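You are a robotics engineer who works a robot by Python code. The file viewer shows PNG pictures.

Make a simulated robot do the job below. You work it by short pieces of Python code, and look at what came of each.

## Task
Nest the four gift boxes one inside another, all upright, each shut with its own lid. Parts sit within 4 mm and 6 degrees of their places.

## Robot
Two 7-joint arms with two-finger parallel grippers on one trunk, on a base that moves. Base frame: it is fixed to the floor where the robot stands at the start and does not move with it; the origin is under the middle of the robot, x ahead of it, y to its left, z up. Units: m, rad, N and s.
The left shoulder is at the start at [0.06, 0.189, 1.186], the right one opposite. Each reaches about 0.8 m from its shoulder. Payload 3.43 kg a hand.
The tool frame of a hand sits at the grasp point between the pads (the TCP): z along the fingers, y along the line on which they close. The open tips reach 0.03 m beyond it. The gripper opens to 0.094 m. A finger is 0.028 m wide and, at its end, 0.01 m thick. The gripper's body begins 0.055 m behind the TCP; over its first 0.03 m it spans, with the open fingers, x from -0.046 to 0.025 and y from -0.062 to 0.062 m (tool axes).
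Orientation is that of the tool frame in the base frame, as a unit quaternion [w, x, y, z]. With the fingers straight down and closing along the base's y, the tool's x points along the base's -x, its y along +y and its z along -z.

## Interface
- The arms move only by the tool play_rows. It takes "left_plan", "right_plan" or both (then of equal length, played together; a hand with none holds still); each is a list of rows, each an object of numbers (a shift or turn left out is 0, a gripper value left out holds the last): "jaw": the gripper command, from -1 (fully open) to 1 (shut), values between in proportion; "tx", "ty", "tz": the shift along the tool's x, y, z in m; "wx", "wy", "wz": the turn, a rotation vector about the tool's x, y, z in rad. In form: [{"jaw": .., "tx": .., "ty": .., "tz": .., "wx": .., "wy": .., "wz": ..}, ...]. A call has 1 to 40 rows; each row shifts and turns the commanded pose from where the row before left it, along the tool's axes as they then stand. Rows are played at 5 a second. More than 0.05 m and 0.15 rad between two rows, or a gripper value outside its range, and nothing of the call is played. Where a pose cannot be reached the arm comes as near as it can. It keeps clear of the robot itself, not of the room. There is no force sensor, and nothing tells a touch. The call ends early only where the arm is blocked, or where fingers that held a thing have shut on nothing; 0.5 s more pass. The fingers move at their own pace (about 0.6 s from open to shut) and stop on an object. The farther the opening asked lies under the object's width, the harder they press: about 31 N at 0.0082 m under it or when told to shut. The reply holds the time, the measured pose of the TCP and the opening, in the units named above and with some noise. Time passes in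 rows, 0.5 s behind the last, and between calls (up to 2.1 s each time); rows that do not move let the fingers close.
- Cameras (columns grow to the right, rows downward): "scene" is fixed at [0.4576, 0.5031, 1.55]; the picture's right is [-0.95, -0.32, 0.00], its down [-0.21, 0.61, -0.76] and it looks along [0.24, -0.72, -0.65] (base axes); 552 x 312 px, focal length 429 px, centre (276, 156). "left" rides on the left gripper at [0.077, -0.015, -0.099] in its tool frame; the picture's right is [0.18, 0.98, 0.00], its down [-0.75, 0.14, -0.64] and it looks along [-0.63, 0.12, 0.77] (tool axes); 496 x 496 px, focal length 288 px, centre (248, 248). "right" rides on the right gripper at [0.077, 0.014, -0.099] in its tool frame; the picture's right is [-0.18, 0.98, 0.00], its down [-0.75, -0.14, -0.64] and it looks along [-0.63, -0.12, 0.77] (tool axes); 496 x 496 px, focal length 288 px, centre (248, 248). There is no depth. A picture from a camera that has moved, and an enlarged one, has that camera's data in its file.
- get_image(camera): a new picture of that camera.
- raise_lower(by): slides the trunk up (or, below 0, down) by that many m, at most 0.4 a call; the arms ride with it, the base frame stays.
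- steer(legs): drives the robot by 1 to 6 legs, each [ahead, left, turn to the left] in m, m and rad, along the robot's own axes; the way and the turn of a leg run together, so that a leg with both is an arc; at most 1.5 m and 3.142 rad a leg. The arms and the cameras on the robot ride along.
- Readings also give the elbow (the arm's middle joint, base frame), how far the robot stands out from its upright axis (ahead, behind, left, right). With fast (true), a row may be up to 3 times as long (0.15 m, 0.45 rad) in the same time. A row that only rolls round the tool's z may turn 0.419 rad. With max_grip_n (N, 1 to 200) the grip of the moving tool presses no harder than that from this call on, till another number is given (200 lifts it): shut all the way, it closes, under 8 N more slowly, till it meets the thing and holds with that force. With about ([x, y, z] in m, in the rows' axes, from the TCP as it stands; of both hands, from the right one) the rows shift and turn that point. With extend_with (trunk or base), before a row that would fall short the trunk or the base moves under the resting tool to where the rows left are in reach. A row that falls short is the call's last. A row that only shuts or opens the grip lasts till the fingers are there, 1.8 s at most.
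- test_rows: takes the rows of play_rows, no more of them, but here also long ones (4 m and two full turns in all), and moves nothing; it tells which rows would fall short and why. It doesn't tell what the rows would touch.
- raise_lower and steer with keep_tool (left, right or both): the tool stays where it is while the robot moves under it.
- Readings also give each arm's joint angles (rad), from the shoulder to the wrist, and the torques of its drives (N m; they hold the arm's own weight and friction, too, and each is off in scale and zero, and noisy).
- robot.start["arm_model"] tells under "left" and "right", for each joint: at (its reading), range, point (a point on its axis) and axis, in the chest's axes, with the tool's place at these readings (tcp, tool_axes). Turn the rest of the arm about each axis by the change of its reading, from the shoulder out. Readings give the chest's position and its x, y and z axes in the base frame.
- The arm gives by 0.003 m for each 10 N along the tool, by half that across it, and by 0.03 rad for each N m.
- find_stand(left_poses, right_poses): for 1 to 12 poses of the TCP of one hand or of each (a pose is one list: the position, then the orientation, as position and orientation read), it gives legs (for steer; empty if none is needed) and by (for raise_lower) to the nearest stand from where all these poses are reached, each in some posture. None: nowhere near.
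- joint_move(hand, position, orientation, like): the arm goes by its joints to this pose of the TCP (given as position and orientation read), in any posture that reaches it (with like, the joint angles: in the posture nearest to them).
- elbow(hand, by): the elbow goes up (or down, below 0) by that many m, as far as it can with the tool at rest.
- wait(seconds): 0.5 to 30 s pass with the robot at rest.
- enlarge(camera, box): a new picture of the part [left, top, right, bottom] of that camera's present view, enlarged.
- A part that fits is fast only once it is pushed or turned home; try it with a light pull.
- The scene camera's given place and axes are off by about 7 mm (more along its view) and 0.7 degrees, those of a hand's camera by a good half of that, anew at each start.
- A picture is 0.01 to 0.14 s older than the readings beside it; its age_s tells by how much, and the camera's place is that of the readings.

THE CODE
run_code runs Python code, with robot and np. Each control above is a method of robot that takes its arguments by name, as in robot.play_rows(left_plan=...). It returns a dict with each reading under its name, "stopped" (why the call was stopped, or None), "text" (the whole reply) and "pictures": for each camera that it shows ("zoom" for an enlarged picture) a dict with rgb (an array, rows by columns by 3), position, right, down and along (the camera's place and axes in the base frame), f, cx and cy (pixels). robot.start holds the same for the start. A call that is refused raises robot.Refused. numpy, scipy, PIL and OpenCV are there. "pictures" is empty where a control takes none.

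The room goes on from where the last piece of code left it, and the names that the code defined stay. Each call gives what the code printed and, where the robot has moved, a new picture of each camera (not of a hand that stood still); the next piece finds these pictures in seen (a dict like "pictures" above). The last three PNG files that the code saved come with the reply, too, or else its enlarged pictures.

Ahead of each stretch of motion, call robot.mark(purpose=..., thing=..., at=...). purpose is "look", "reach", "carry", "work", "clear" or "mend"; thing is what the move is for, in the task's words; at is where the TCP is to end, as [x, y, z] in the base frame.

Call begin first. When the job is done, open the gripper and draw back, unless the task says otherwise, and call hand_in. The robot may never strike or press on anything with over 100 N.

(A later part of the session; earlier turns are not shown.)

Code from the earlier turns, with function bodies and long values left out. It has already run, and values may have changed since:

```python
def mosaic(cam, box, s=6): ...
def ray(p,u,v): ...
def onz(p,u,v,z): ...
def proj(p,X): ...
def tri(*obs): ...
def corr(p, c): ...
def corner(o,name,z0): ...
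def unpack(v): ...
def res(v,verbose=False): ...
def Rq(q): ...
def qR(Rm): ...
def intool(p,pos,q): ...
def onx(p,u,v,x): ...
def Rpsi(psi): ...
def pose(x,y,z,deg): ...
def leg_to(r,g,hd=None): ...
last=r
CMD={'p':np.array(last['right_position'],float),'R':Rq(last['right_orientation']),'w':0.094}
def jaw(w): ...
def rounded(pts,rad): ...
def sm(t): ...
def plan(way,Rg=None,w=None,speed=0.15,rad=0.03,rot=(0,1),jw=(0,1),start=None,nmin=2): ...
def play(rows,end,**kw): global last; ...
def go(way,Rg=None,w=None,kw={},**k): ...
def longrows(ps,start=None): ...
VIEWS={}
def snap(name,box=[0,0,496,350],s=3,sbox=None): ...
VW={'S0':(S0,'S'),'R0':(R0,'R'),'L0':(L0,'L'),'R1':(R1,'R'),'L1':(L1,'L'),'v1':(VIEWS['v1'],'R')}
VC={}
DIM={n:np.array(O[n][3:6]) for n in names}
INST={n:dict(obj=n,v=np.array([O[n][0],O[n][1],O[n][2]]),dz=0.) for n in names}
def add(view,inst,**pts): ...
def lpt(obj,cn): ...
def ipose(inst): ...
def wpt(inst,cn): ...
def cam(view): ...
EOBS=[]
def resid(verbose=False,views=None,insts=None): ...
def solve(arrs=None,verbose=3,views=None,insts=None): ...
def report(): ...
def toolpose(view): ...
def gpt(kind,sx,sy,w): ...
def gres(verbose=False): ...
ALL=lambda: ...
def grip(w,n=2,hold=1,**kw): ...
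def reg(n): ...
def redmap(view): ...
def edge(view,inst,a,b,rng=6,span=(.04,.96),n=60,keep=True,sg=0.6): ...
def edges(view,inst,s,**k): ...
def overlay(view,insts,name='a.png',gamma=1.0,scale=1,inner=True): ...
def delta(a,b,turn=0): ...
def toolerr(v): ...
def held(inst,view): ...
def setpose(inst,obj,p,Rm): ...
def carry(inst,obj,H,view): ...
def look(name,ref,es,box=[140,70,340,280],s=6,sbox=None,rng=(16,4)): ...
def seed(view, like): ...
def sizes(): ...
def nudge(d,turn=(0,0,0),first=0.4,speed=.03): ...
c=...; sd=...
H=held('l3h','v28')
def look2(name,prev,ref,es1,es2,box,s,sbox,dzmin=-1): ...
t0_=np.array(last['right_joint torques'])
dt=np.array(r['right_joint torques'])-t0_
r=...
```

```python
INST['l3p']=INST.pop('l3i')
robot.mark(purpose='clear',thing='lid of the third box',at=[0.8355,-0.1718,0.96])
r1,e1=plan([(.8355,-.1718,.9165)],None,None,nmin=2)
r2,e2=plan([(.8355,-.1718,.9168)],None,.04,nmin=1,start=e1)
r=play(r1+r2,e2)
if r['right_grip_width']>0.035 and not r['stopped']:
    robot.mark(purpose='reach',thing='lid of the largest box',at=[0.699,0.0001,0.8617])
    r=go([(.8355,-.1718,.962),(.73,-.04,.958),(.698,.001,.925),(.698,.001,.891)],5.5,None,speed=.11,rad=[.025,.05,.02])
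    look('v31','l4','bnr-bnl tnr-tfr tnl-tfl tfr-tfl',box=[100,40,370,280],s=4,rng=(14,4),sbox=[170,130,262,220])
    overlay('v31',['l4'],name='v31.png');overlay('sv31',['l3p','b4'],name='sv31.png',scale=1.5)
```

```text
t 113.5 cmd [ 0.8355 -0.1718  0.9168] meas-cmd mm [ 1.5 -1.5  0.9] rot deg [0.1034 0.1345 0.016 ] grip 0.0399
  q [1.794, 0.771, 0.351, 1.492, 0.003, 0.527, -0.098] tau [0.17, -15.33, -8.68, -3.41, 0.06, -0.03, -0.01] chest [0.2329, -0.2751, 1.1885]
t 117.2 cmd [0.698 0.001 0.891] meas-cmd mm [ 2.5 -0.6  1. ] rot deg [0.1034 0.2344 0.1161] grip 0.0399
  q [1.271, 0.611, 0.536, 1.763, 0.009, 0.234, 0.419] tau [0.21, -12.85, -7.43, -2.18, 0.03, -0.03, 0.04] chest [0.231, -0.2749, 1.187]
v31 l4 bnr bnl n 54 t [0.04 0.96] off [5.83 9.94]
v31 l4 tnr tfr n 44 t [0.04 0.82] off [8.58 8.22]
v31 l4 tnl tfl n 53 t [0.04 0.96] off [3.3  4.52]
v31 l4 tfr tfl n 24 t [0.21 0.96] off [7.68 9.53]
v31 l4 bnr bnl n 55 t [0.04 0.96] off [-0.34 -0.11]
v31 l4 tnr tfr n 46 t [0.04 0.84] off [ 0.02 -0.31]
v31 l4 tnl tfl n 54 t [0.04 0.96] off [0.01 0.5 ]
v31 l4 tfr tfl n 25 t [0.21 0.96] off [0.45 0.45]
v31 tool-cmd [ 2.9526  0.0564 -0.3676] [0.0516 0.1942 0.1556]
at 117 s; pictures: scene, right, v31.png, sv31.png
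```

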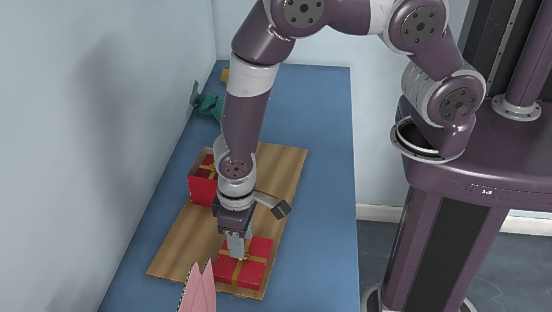

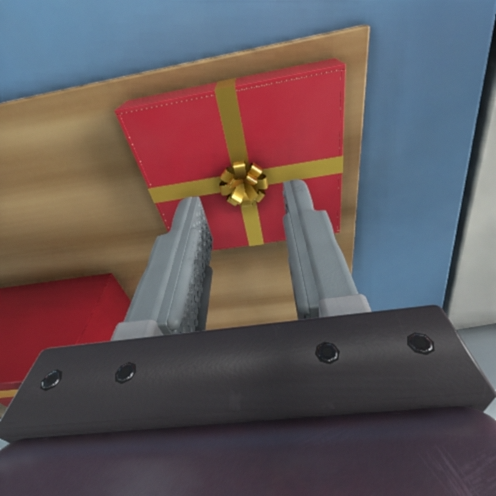

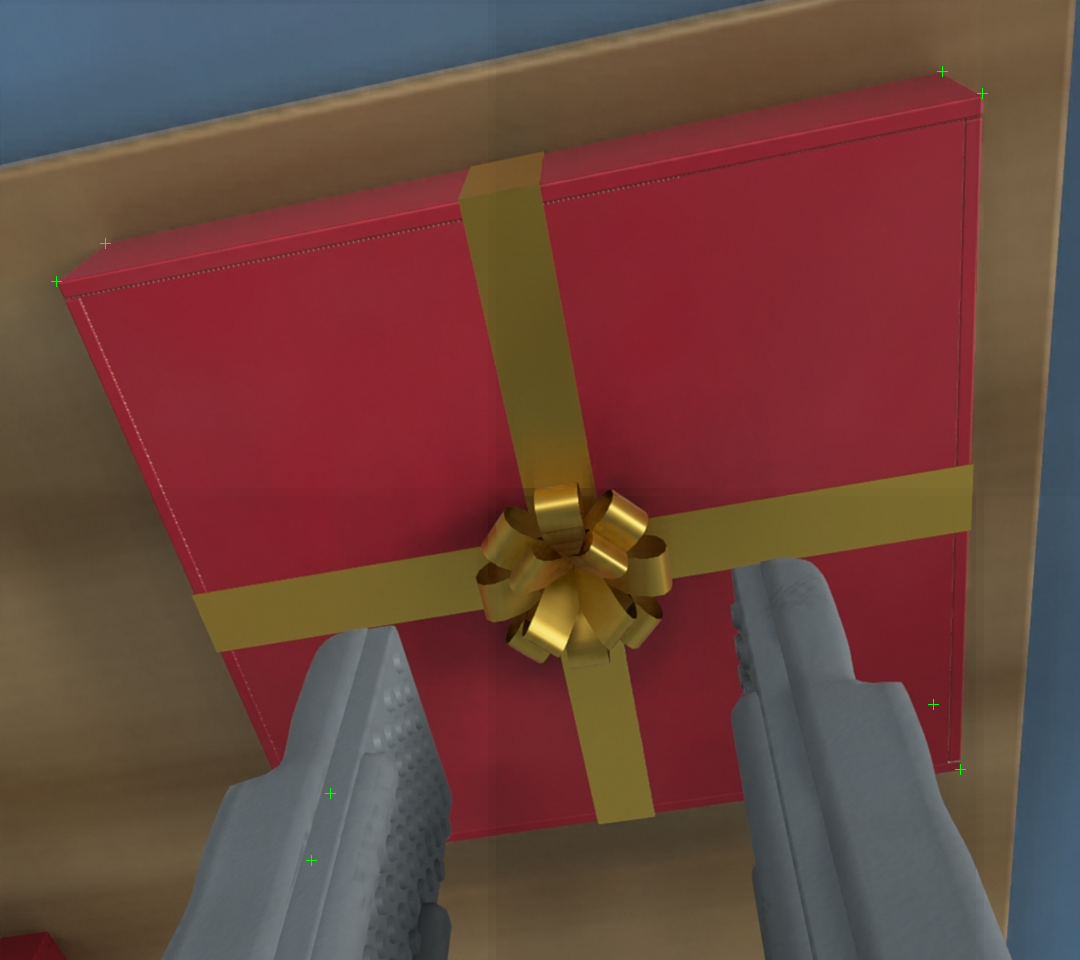

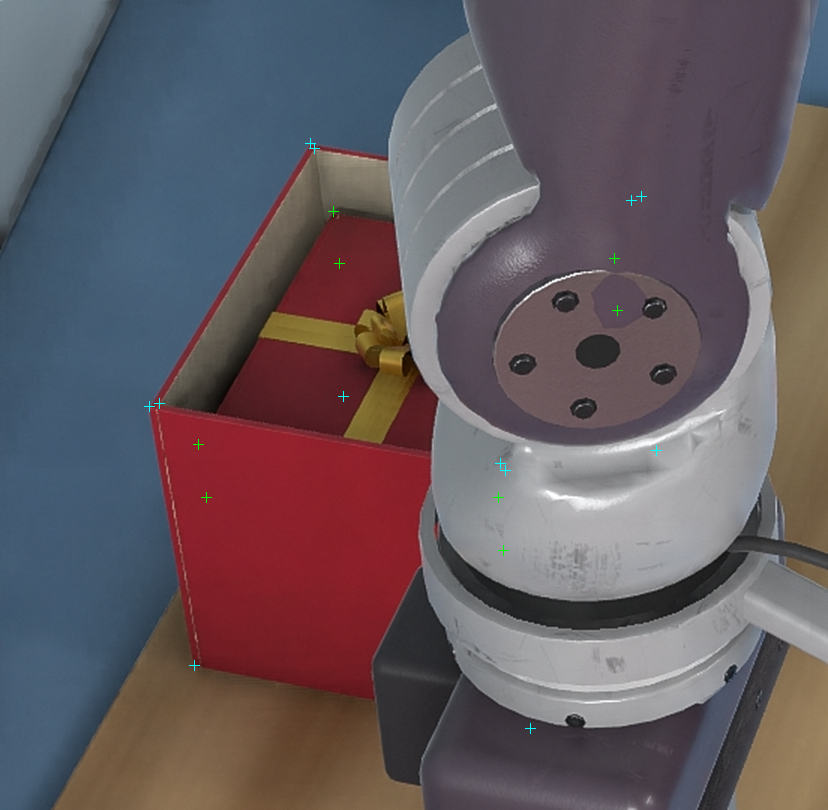

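```python
robot.mark(purpose='reach',thing='lid of the largest box',at=[0.6964,0.0004,0.8619])
r=go([(.6964,.0004,.881),(.6964,.0004,.8619)],5.3,None,speed=.04,rad=.005)
r=grip(0.0,n=1,hold=0,max_grip_n=18)
if 0.02<r['right_grip_width']<0.028:
    robot.mark(purpose='carry',thing='lid of the largest box',at=[0.8376,-0.1729,0.9357])
    r=go([(.6964,.0004,.984),(.8359,-.1722,.984),(.8359,-.1722,.975)],5.3,None,speed=.1,rad=[.05,.009])
    snap('v32',box=[70,20,400,300],s=4,sbox=[160,110,270,220]);reg('v32')
    print(r['right_grip_width'])
```

```text
t 118.4 cmd [0.6964 0.0004 0.8619] meas-cmd mm [ 2.  -0.6 -0.2] rot deg [-0.0053  0.1144  0.3161] grip 0.0399
  q [1.271, 0.689, 0.562, 1.716, 0.01, 0.178, 0.419] tau [-0.12, -12.64, -7.37, -2.21, -0.02, -0.05, 0.05] chest [0.2311, -0.2748, 1.187]
t 119.5 cmd [0.6964 0.0004 0.8619] meas-cmd mm [ 2.1 -0.4 -0.1] rot deg [ 0.2342 -0.1039 -0.0272] grip 0.0237
  q [1.269, 0.688, 0.562, 1.716, 0.002, 0.171, 0.436] tau [0.15, -12.28, -7.5, -2.29, 0.05, 0.03, 0.01] chest [0.2309, -0.2749, 1.187]
t 123.4 cmd [ 0.8359 -0.1722  0.975 ] meas-cmd mm [1.1 0.1 0.5] rot deg [-0.1198  0.1092 -0.1417] grip 0.0237
  q [1.794, 0.637, 0.335, 1.529, -0.002, 0.642, -0.084] tau [-0.3, -15.02, -8.93, -3.96, -0.02, -0.06, 0.08] chest [0.2321, -0.2772, 1.1877]
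0.0237
at 123 s; pictures: scene, right, v32.png, sv32.png
```

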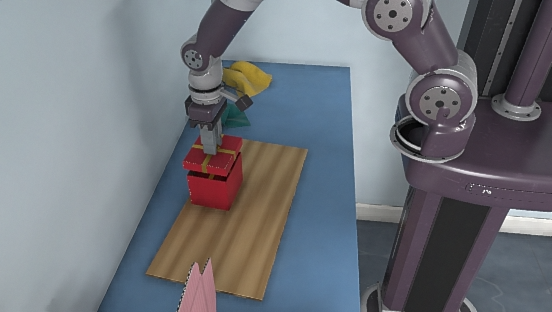

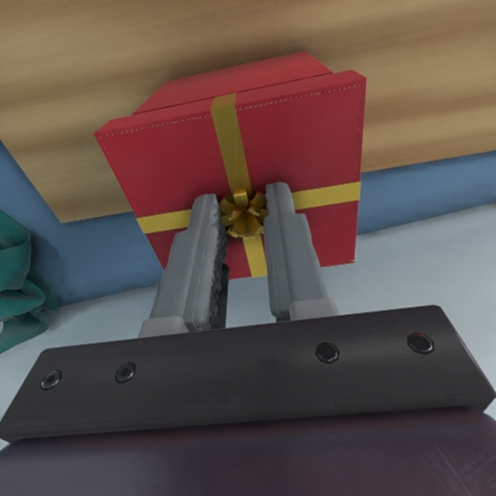

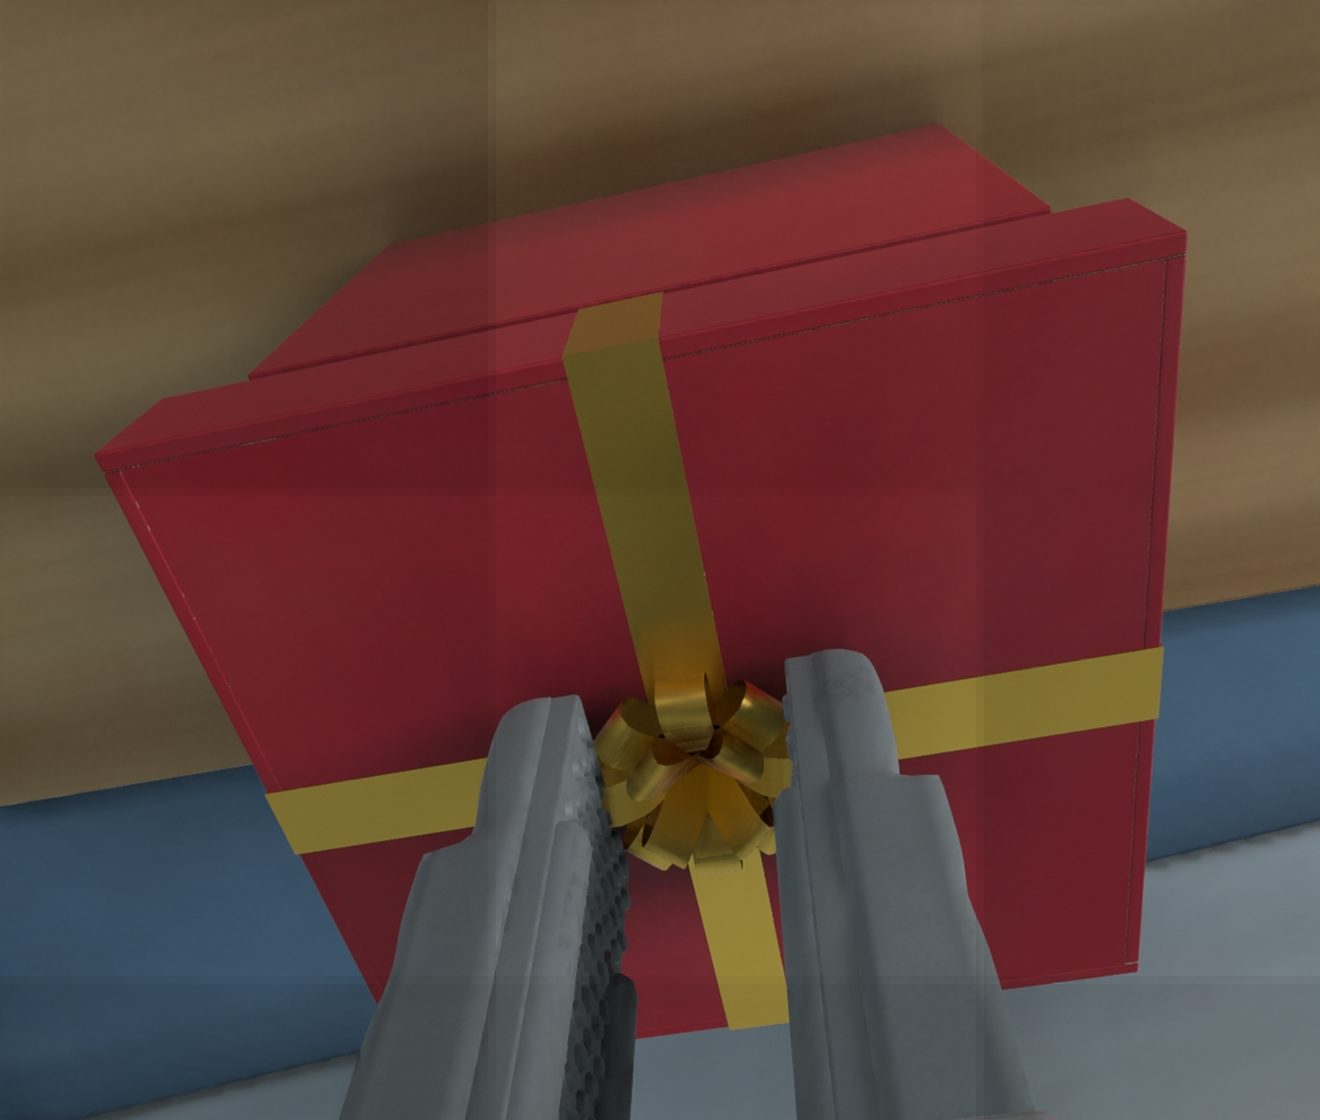

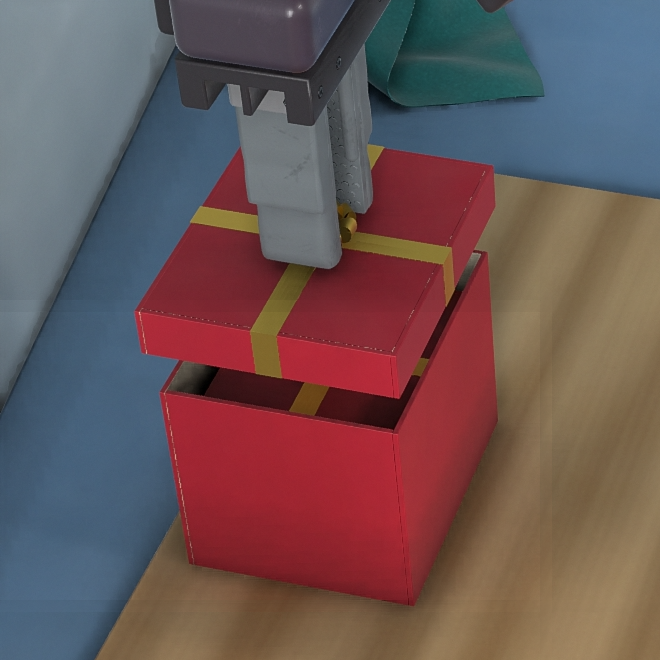

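```python
INST['l4h']=dict(obj='l4',v=np.array([.8376,-.173,np.radians(5.2),.9235,0,0]))
add('v32','l4h',tnr=(94,454),bnr=(160,399),bnl=(1129,197),tnl=(1187,230),tfl=(1137,971))
add('v32','b4',tnr=(248,376),tnl=(1050,207),bnr=(389,245),bnl=(938,124))
add('sv32','l4h',tfl=(135,312),bfl=(142,352),bnl=(401,398),tnr=(494,165),bnr=(495,203))
solve([INST['l4h']['v'],VC['v32']],views=['v32','sv32'])
edges('v32','l4h','tnr-tfr tfr-tfl tnl-tfl bnr-tnr bnl-tnl',rng=5);edges('v32','l4h','bnr-bnl',rng=4,span=(.01,.99),n=150)
edges('v32','b4','bnr-bnl bnr-tnr bnl-tnl',rng=4)
edges('sv32','l4h','bfl-bnl tfl-tfr tnr-tfr',rng=3)
c,sd=solve([INST['l4h']['v'],VC['v32'],DIM['l4'],VC['v31'],INST['l4']['v']],verbose=4);print(c,sd[:6]);delta('l4h','b4');toolerr('v32')
H=held('l4h','v32');print(H,INST['l4h']['v'],DIM['l4']);resid(1.5,['v32','sv32']);
```

```text
v32 l4h tnr tfr n 49 t [0.04 0.9 ] off [0.34 0.6 ]
v32 l4h tfr tfl n 18 t [0.32 0.96] off [1.72 2.09]
v32 l4h tnl tfl n 54 t [0.04 0.96] off [-1.37 -0.8 ]
v32 l4h bnr tnr n 60 t [0.04 0.96] off [-0.5  -0.41]
v32 l4h bnl tnl n 60 t [0.04 0.96] off [0.55 0.81]
v32 l4h bnr bnl n 24 t [0.01 0.99] off [-0.65 -0.21]
v32 b4 bnr bnl n 60 t [0.04 0.96] off [-0.8  -0.59]
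v32 b4 bnr tnr n 60 t [0.04 0.96] off [0.43 0.24]
v32 b4 bnl tnl n 60 t [0.04 0.96] off [-0.66 -1.34]
sv32 l4h bfl bnl n 24 t [0.04 0.73] off [1.36 1.3 ]
sv32 l4h tfl tfr n 50 t [0.04 0.88] off [-0.23 -0.33]
sv32 l4h tnr tfr n 28 t [0.04 0.46] off [-0.5 -0.5]
279.53379750640994 [0.0001 0.0001 0.001  0.0002 0.002  0.0016]
shift mm [   0.5347   -0.6084 -113.9609] turn deg [0.2812 0.2441 0.0727]
v32 tool-cmd [1.4275 0.0299 0.2283] [-0.1338  0.0004 -0.2454]
(array([ 0.0002, -0.    ,  0.0515]), array([[-1.    ,  0.0015,  0.0041],
       [ 0.0015,  1.    ,  0.003 ],
       [-0.004 ,  0.0029, -1.    ]])) [ 0.8371 -0.1723  0.0897  0.9238 -0.0049 -0.0043] [0.0998 0.1157 0.0201]
v32 b4 tnr [-1.535  -0.4378]
v32 b4 bnl [ 2.331 -0.345]
sv32 l4h bnl [-1.9294  0.5942]
sv32 l4h bnr [0.569  2.9078]
at 123 s; pictures: none, as the robot has not moved
```

```python
r=nudge((.5,-.6,-18),(.1,.1,0),speed=.025)
look2('v33','v32','b4','bnr-bnl bnr-tnr bnl-tnl','',[70,20,400,300],4,[160,110,270,220])
carry('l4i','l4',H,'v33');delta('l4i','b4')
edges('sv33','l4i','bfl-bnl tfl-tfr tnr-tfr bfl-tfl bnr-tnr',rng=5,keep=False)
edges('sv32','l4h','bfl-bnl tfl-tfr tnr-tfr bfl-tfl bnr-tnr',rng=5,keep=False)
edges('sv33','b4','bfl-bnl bfl-tfl bnr-tnr bnl-bnr',rng=5,keep=False)
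overlay('v33',['l4i','b4'],name='v33.png',gamma=.8);overlay('sv33',['l4i','b4'],name='sv33.png',scale=2,inner=False)
```

```text
t 124.4 cmd [ 0.8364 -0.1728  0.957 ] meas-cmd mm [ 0.7 -3.   1.9] rot deg [-0.2199  0.0093 -0.1415] grip 0.0237
  q [1.798, 0.675, 0.347, 1.51, -0.002, 0.611, -0.089] tau [-0.08, -14.82, -9.1, -3.87, -0.02, -0.09, 0.08] chest [0.2321, -0.2773, 1.1877]
v33 b4 bnr bnl n 60 t [0.04 0.96] off [-6.32 -7.05]
v33 b4 bnr tnr n 51 t [0.04 0.82] off [2.1 1.9]
v33 b4 bnl tnl n 55 t [0.04 0.88] off [-10.03 -13.59]
v33 b4 bnr bnl n 60 t [0.04 0.96] off [-0.18 -0.12]
v33 b4 bnr tnr n 55 t [0.04 0.88] off [ 0.01 -0.23]
v33 b4 bnl tnl n 54 t [0.04 0.87] off [-0.05  0.14]
v33 b4 bnr bnl n 60 t [0.04 0.96] off [-0.17 -0.15]
v33 b4 bnr tnr n 55 t [0.04 0.88] off [ 0.02 -0.22]
v33 b4 bnl tnl n 54 t [0.04 0.87] off [-0.04  0.1 ]
v33 tool-cmd [ 2.2373 -1.0425  1.0646] [-0.2059 -0.0894 -0.2163]
shift mm [ -0.769    1.0415 -96.7964] turn deg [0.2531 0.2342 0.0437]
sv33 l4i bfl bnl n 7 t [0.45 0.54] off [5. 5.]
sv33 l4i tfl tfr n 51 t [0.04 0.9 ] off [0.26 0.12]
sv33 l4i tnr tfr n 27 t [0.04 0.45] off [-0.75 -0.75]
sv33 l4i bfl tfl n 60 t [0.04 0.96] off [-0.36 -0.21]
sv33 l4i bnr tnr n 60 t [0.04 0.96] off [-0.07 -0.25]
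sv32 l4h bfl bnl n 31 t [0.04 0.96] off [0.55 0.3 ]
sv32 l4h tfl tfr n 50 t [0.04 0.88] off [ 0.01 -0.04]
sv32 l4h tnr tfr n 28 t [0.04 0.46] off [ 0.05 -0.2 ]
sv32 l4h bfl tfl n 60 t [0.04 0.96] off [-0.25 -0.15]
sv32 l4h bnr tnr n 60 t [0.04 0.96] off [-0.04  0.1 ]
sv33 b4 bfl bnl n 60 t [0.04 0.96] off [0.28 0.17]
sv33 b4 bfl tfl n 60 t [0.04 0.96] off [-0.62 -0.63]
sv33 b4 bnr tnr n 60 t [0.04 0.96] off [-0.12 -0.09]
sv33 b4 bnl bnr n 60 t [0.04 0.96] off [ 0.15 -0.06]
at 124 s; pictures: scene, right, v33.png, sv33.png
```

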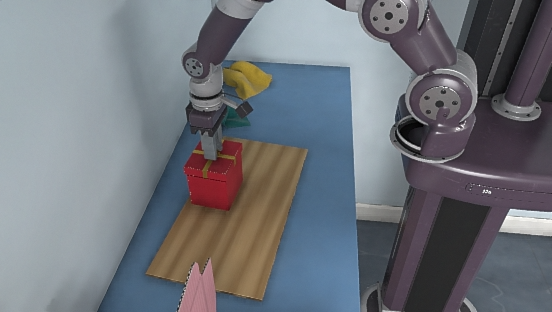

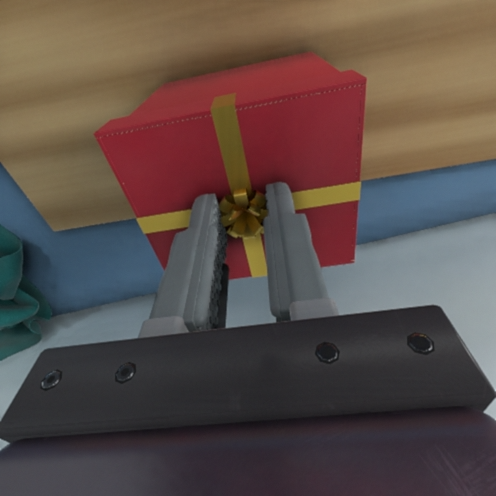

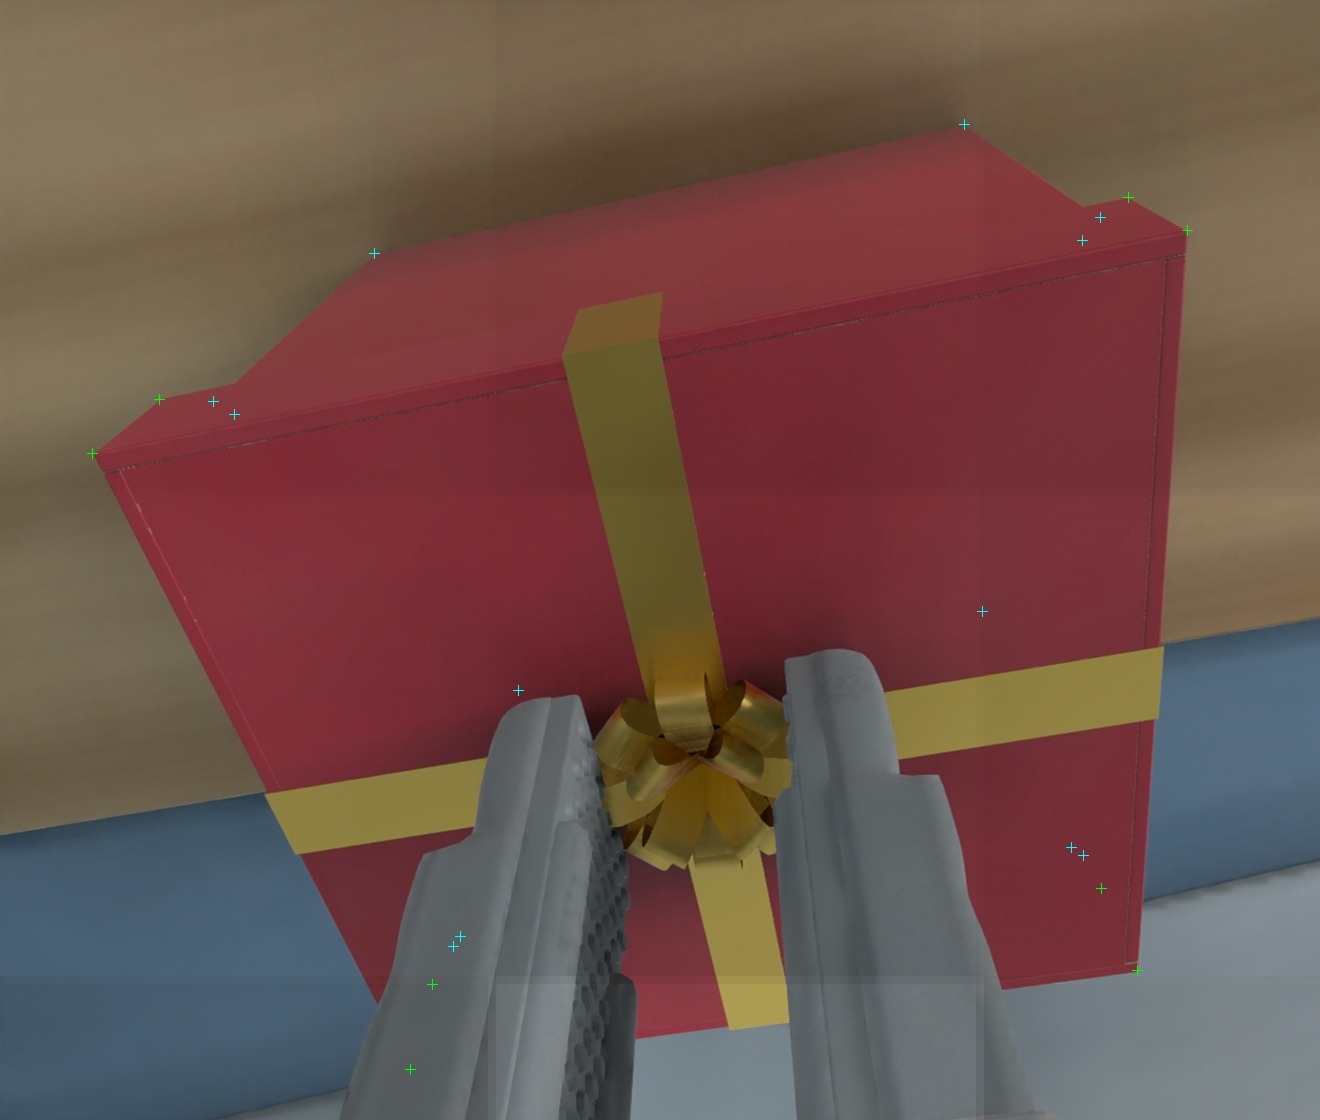

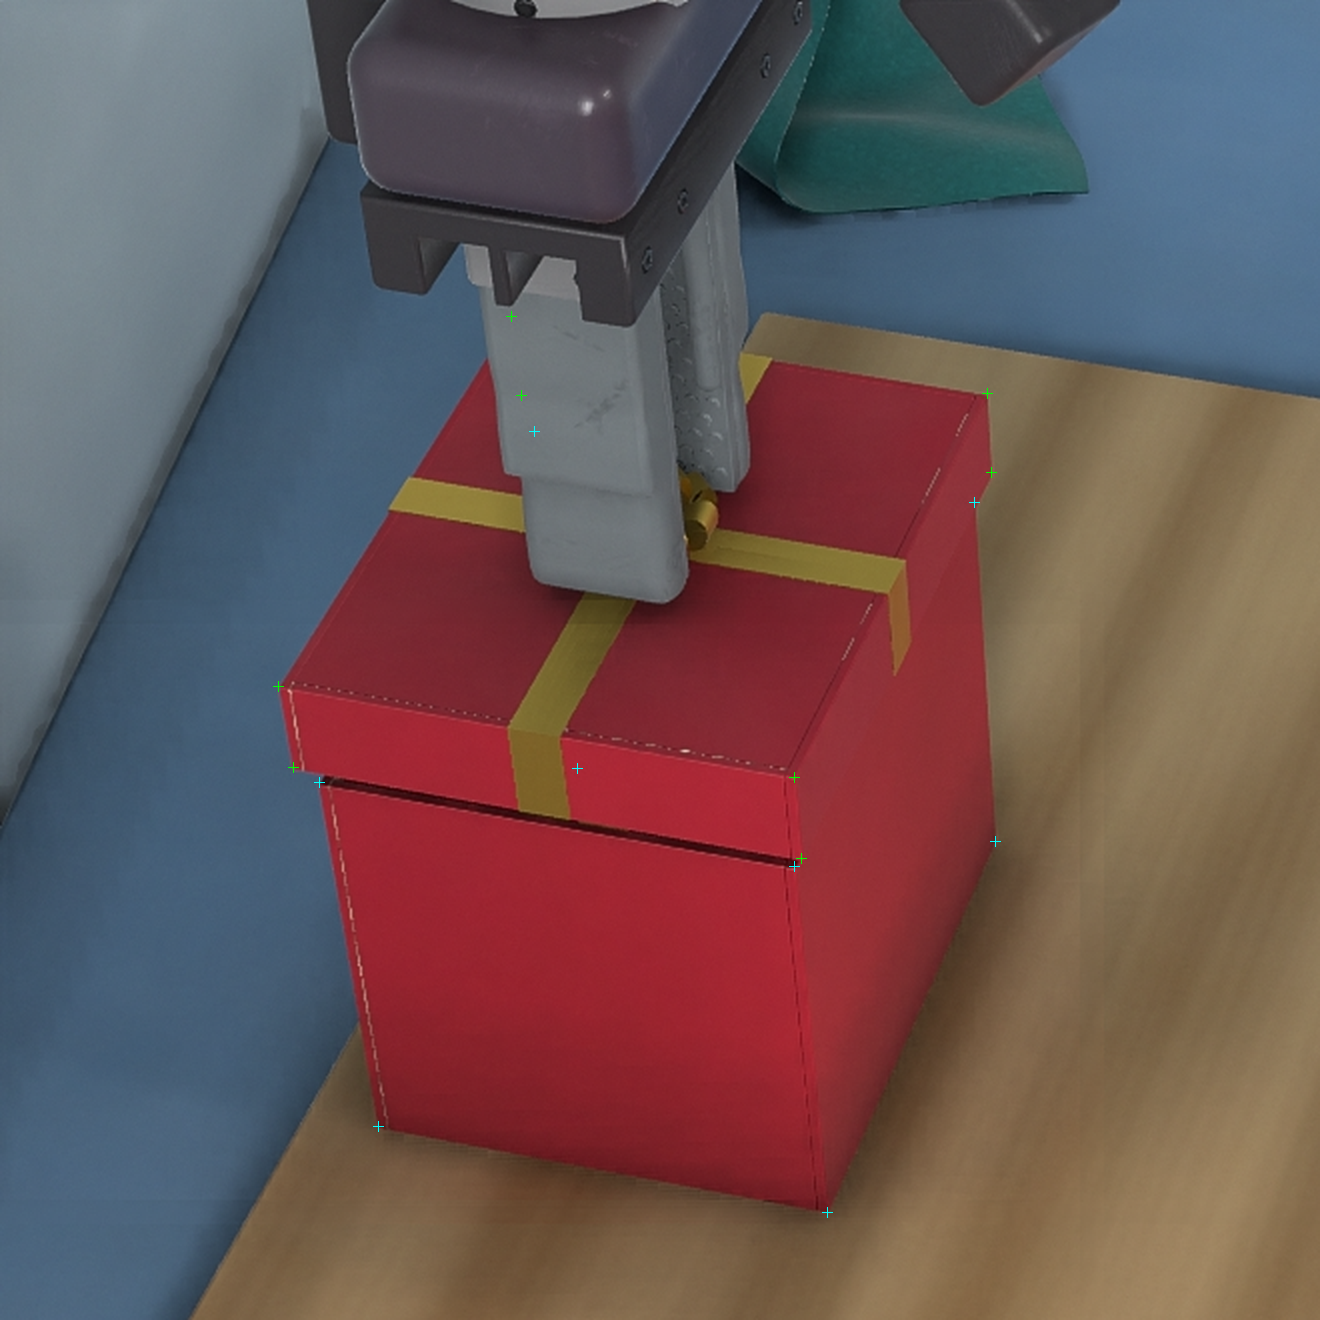

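```python
r=nudge((-.7,.7,-2.8),first=.5,speed=.008)
look2('v34','v33','b4','bnr-bnl bnr-tnr bnl-tnl','',[70,20,400,300],4,[160,110,270,220])
carry('l4i','l4',H,'v34');delta('l4i','b4')
edges('sv34','l4i','tfl-tfr tnr-tfr bfl-tfl bnr-tnr',rng=5,keep=False)
```

```text
t 125.3 cmd [ 0.8357 -0.1721  0.9542] meas-cmd mm [ 2.2 -2.4  1.1] rot deg [-0.1001 -0.0999 -0.1417] grip 0.0237
  q [1.796, 0.679, 0.351, 1.51, -0.002, 0.602, -0.087] tau [-0.26, -14.22, -8.84, -4.19, -0.07, -0.07, 0.07] chest [0.2321, -0.2773, 1.1877]
v34 b4 bnr bnl n 60 t [0.04 0.96] off [1.52 2.32]
v34 b4 bnr tnr n 48 t [0.04 0.77] off [-2.71 -3.06]
v34 b4 bnl tnl n 50 t [0.04 0.8 ] off [-0.04 -0.11]
v34 b4 bnr bnl n 60 t [0.04 0.96] off [-0.12  0.23]
v34 b4 bnr tnr n 48 t [0.04 0.77] off [-0.05 -0.01]
v34 b4 bnl tnl n 48 t [0.04 0.77] off [ 0.09 -0.2 ]
v34 b4 bnr bnl n 60 t [0.04 0.96] off [-0.1   0.22]
v34 b4 bnr tnr n 48 t [0.04 0.77] off [-0.01  0.02]
v34 b4 bnl tnl n 48 t [0.04 0.77] off [ 0.1  -0.22]
v34 tool-cmd [ 2.0155 -1.3077  1.0797] [-0.2124 -0.1122 -0.244 ]
shift mm [  0.1323   0.6125 -94.0114] turn deg [0.2597 0.257  0.0715]
sv34 l4i tfl tfr n 51 t [0.04 0.9 ] off [0.48 0.1 ]
sv34 l4i tnr tfr n 27 t [0.04 0.45] off [-0.96 -1.09]
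sv34 l4i bfl tfl n 60 t [0.04 0.96] off [-0.45 -0.39]
sv34 l4i bnr tnr n 60 t [0.04 0.96] off [-0.17 -0.31]
at 125 s; pictures: scene, right, v34.png, sv34.png
```

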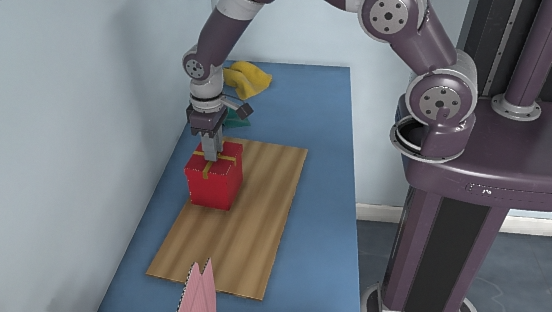

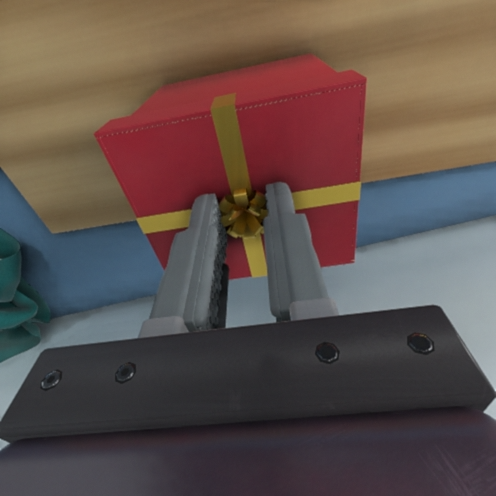

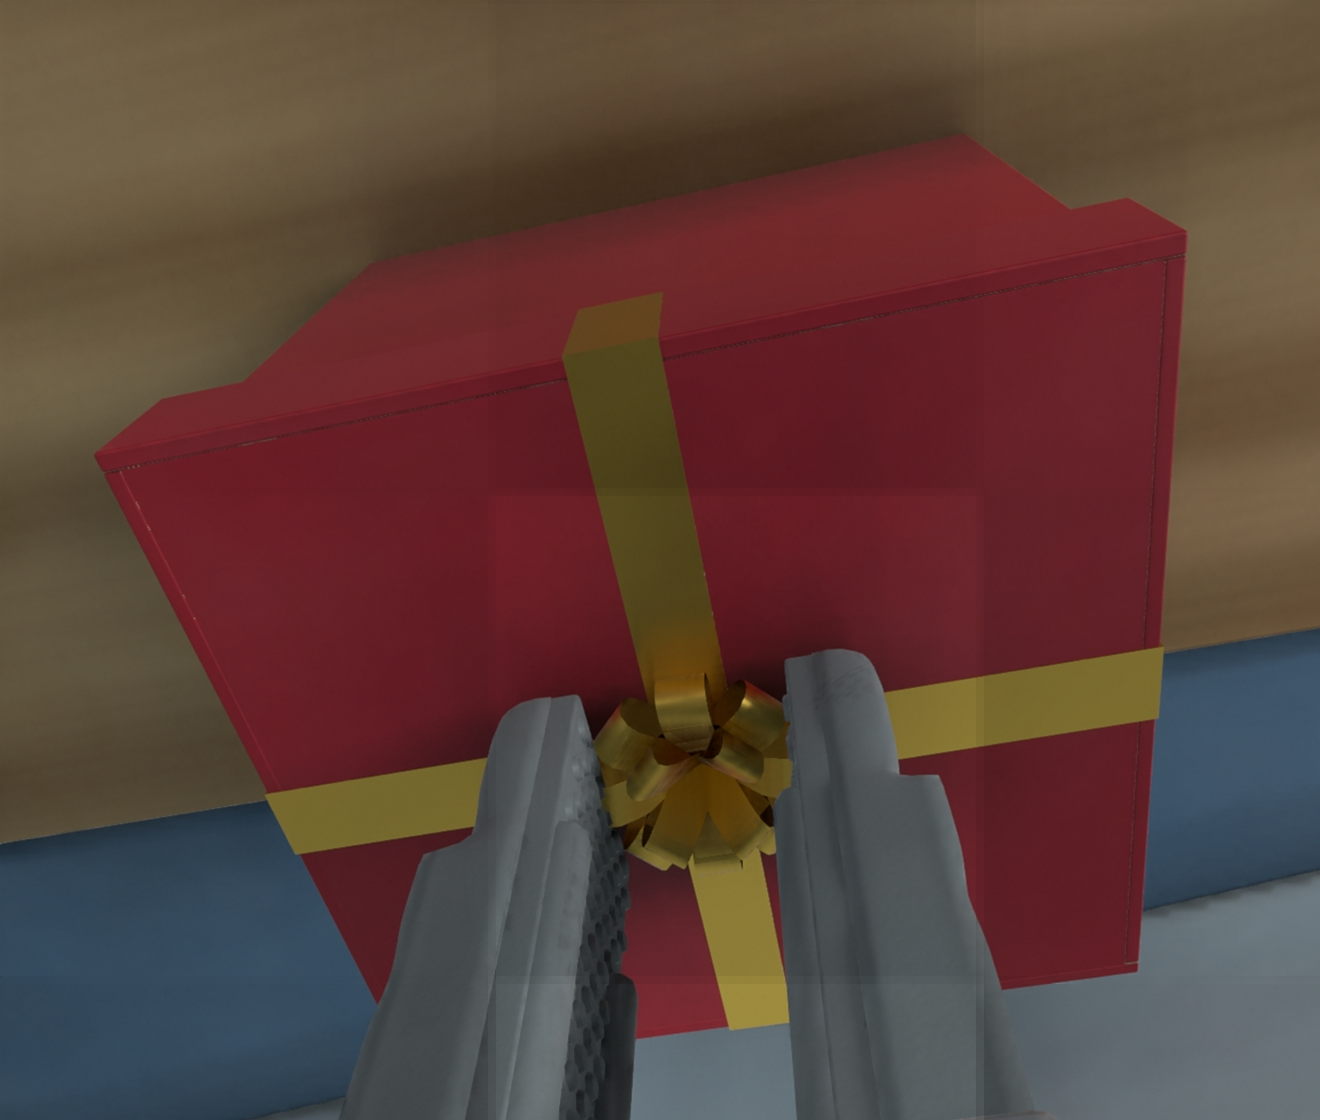

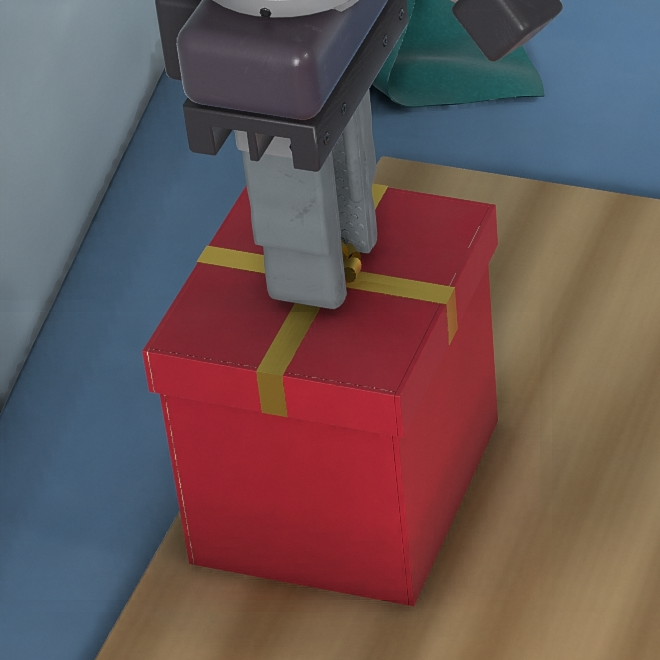

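```python
robot.mark(purpose='work',thing='lid of the largest box',at=[0.8357,-0.1716,0.9312])
t0_=np.array(last['right_joint torques'])
r=nudge((0,.5,-5.8),first=.15,speed=.008)
dt=np.array(r['right_joint torques'])-t0_;print(dt)
a_=robot.get_image(camera='right')['pictures']['right']
VW['q']=(a_,'R');cam('q');carry('l4q','l4',H,'q');edges('q','l4q','tnr-tfr tnl-tfl',rng=4)
slip=max(np.abs(resid(False,['q'],['l4q'])[:4]))*0.6;print('lid shift in hand, px',slip)
EOBS[:]=[e for e in EOBS if e[0]!='q'];del INST['l4q']
if dt[1]+dt[2]+dt[3]<2.0 and slip<1.2:
    r=nudge((0,0,-17.2),speed=.015)
look2('v35','v34','b4','bnr-bnl bnr-tnr bnl-tnl','',[70,20,400,300],4,[160,110,270,220],dzmin=-.02)
carry('l4i','l4',H,'v35');delta('l4i','b4')
print('home would be',-(DIM['b4'][2]+.002-DIM['l4'][2])*1000)
overlay('v35',['l4i','b4'],name='v35.png',gamma=.8);overlay('sv35',['l4i','b4'],name='sv35.png',scale=1.5,inner=False)
```

```text
t 126.2 cmd [ 0.8357 -0.1716  0.9484] meas-cmd mm [ 0.6 -1.5  1.3] rot deg [-0.2199  0.0093 -0.1415] grip 0.0237
  q [1.794, 0.689, 0.356, 1.506, -0.002, 0.59, -0.086] tau [0.36, -14.91, -8.99, -3.89, 0.04, -0.05, -0.02] chest [0.2321, -0.2772, 1.1877]
[ 0.62 -0.69 -0.15  0.3   0.11  0.02 -0.09]
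q l4q tnr tfr n 50 t [0.04 0.9 ] off [-0.15 -0.03]
q l4q tnl tfl n 54 t [0.04 0.96] off [ 0.03 -0.09]
lid shift in hand, px 0.15021942658587045
t 127.7 cmd [ 0.8357 -0.1716  0.9312] meas-cmd mm [ 0.9 -3.1  3.4] rot deg [-0.1001 -0.0999 -0.1417] grip 0.0237
  q [1.796, 0.724, 0.367, 1.487, 0.0, 0.564, -0.089] tau [0.13, -13.15, -7.79, -3.16, -0.01, -0.4, 0.05] chest [0.232, -0.2758, 1.1882]
v35 b4 bnr bnl n 60 t [0.04 0.96] off [-0.24  1.1 ]
v35 b4 bnr tnr n 30 t [0.04 0.49] off [ 0.2  -0.25]
v35 b4 bnl tnl n 31 t [0.04 0.51] off [-1.03 -0.84]
v35 b4 bnr bnl n 60 t [0.04 0.96] off [-0.01  0.32]
v35 b4 bnr tnr n 31 t [0.04 0.51] off [ 0.28 -0.03]
v35 b4 bnl tnl n 30 t [0.04 0.49] off [-0.12  0.  ]
v35 b4 bnr bnl n 60 t [0.04 0.96] off [-0.04  0.24]
v35 b4 bnr tnr n 31 t [0.04 0.51] off [ 0.28 -0.07]
v35 b4 bnl tnl n 30 t [0.04 0.49] off [-0.16  0.04]
v35 tool-cmd [ 2.0394 -1.4751  3.6311] [-0.0994 -0.0763 -0.2283]
shift mm [  0.1406   0.1785 -73.5628] turn deg [0.1466 0.2212 0.0558]
home would be -73.86421833885667
at 128 s; pictures: scene, right, v35.png, sv35.png
```

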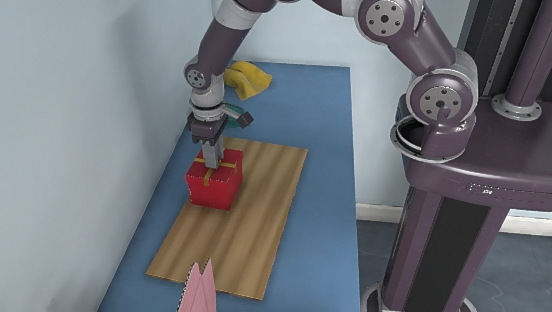

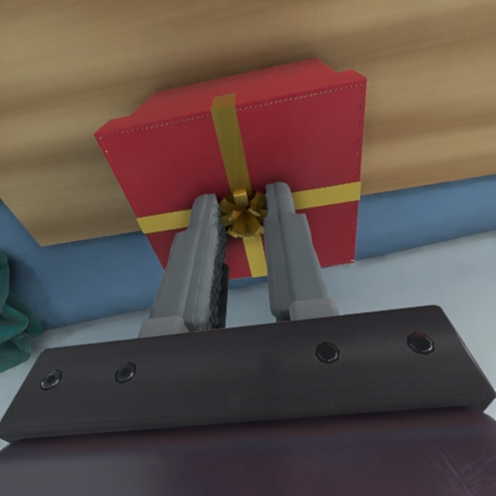

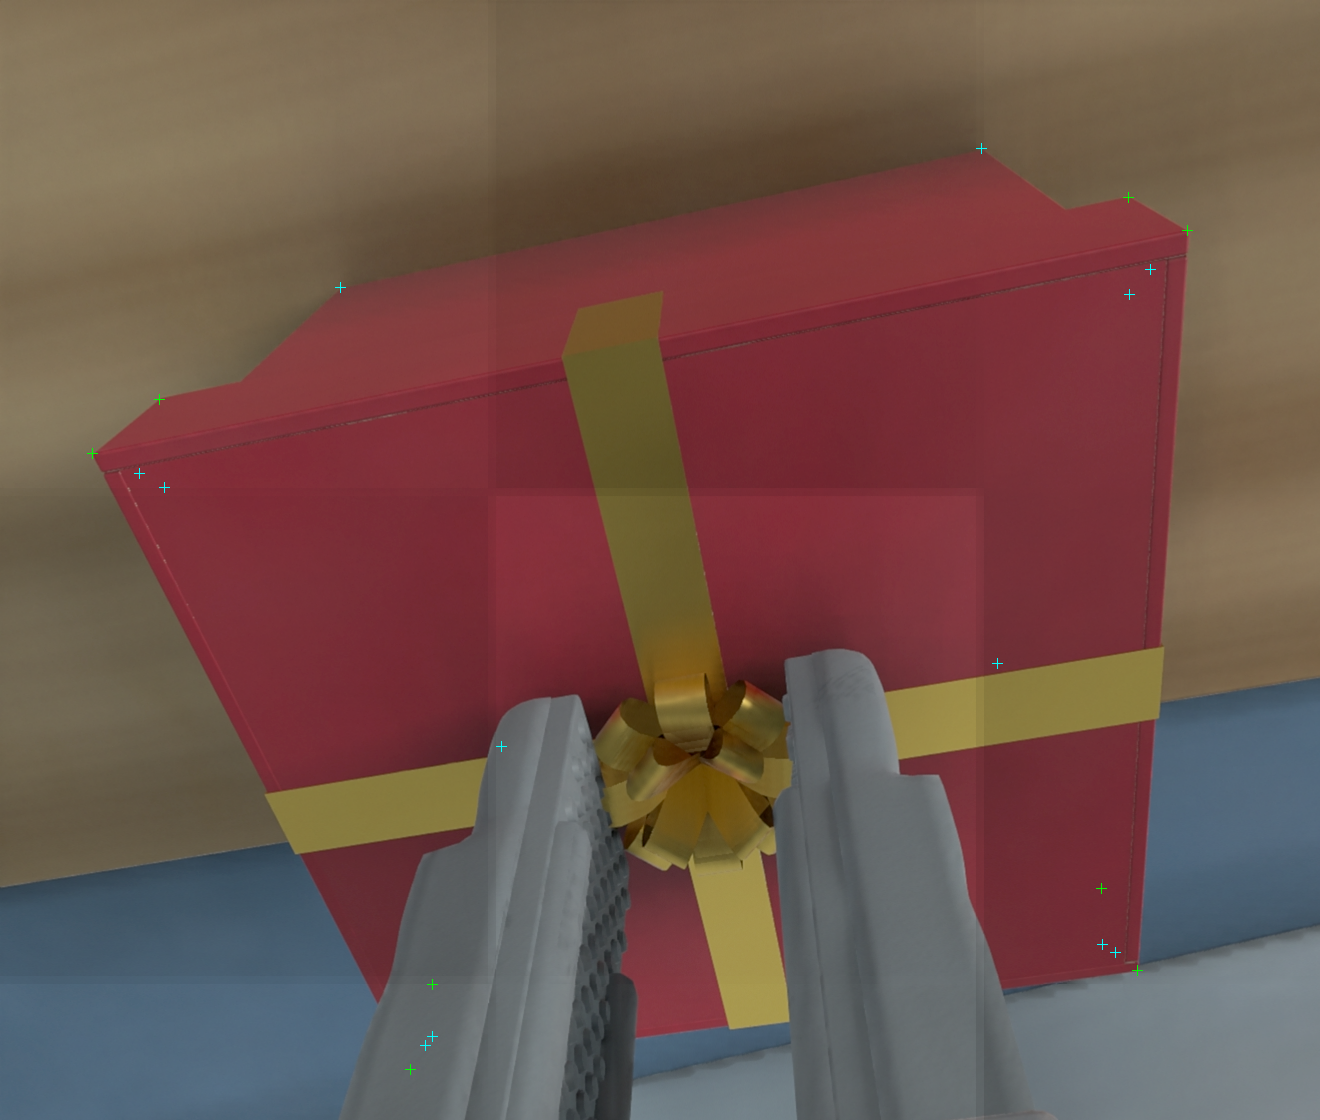

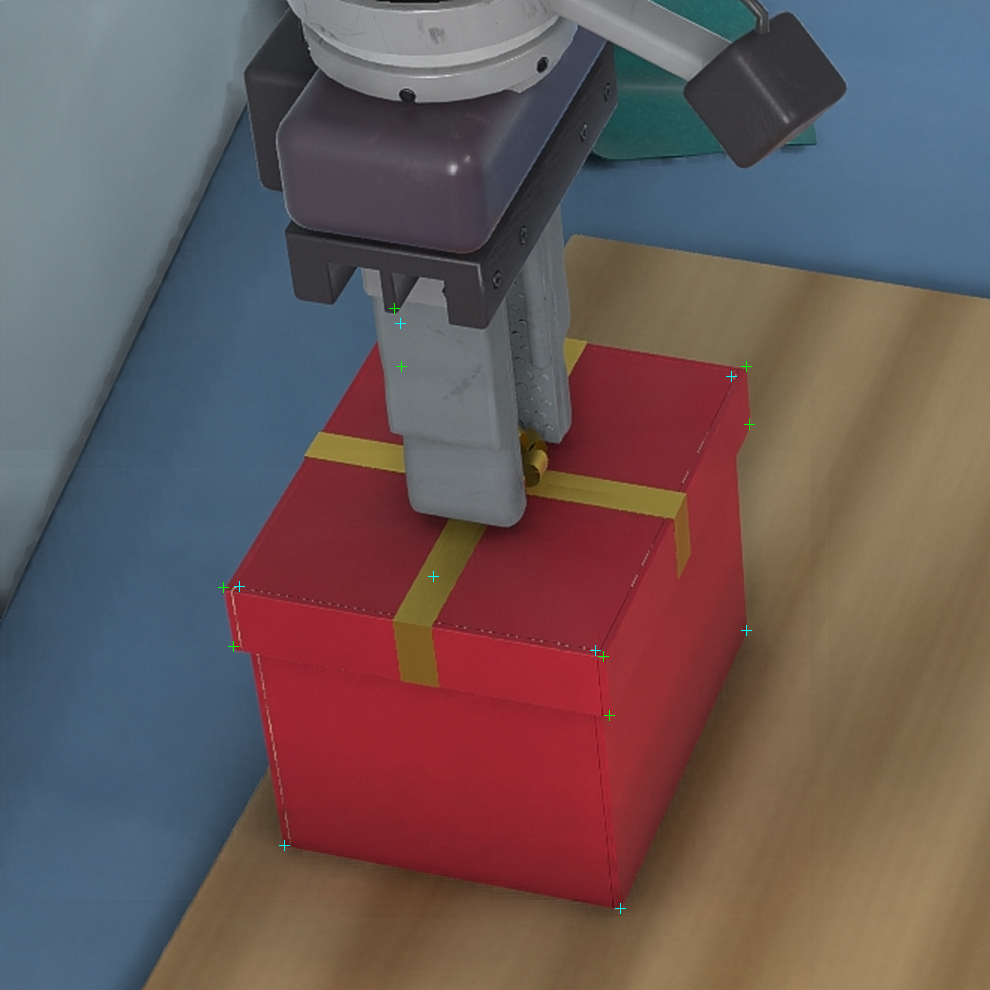

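```python
robot.mark(purpose='work',thing='lid of the largest box',at=[0.8357,-0.1716,0.9292])
r=go([(.8357,-.1716,.9292)],None,None,nmin=2)
robot.mark(purpose='clear',thing='lid of the largest box',at=[0.72,-0.19,1.06])
r1,e1=plan([(.8357,-.1716,.9338)],None,None,nmin=2)
r2,e2=plan([(.8357,-.1716,.9341)],None,.045,nmin=1,start=e1)
r=play(r1+r2,e2)
if r['right_grip_width']>0.035 and not r['stopped']:
    rows,end=plan([(.8357,-.1716,1.0),(.72,-.19,1.06)],None,.094,speed=.1,rad=.035,jw=(.1,.6))
    t=robot.test_rows(right_plan=rows)['text'];print(t)
    r=play(rows,end)
    snap('v36',box=[130,120,380,340],s=5,sbox=[160,110,270,220]);reg('v36')
    overlay('v36',['l4i','b4'],name='v36.png',inner=False);overlay('sv36',['l4i','b4'],name='sv36.png',scale=1.5,inner=False)
```

```text
t 128.2 cmd [ 0.8357 -0.1716  0.9292] meas-cmd mm [ 0.9 -3.1  5.1] rot deg [-0.1001 -0.0999 -0.1417] grip 0.0237
  q [1.794, 0.726, 0.367, 1.485, 0.0, 0.562, -0.087] tau [-0.41, -10.62, -6.52, -2.96, 0.04, -0.2, 0.13] chest [0.2316, -0.2763, 1.1882]
t 129.3 cmd [ 0.8357 -0.1716  0.9341] meas-cmd mm [-0.2 -1.7  1. ] rot deg [-0.1001 -0.0999 -0.1417] grip 0.0447
  q [1.796, 0.716, 0.368, 1.496, 0.0, 0.56, -0.089] tau [0.09, -14.61, -8.87, -3.68, 0.03, 0.02, 0.02] chest [0.2315, -0.2759, 1.1867]
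every row is in reach
t 131.8 cmd [ 0.72 -0.19  1.06] meas-cmd mm [ 1.6 -1.1  1.3] rot deg [-0.3238 -0.2249 -0.1416] grip 0.094
  q [1.852, 0.14, 0.391, 1.983, -0.002, 0.625, -0.143] tau [-0.12, -8.71, -7.62, -4.45, -0.08, 0.06, 0.06] chest [0.231, -0.2759, 1.1867]
at 132 s; pictures: scene, right, v36.png, sv36.png
```

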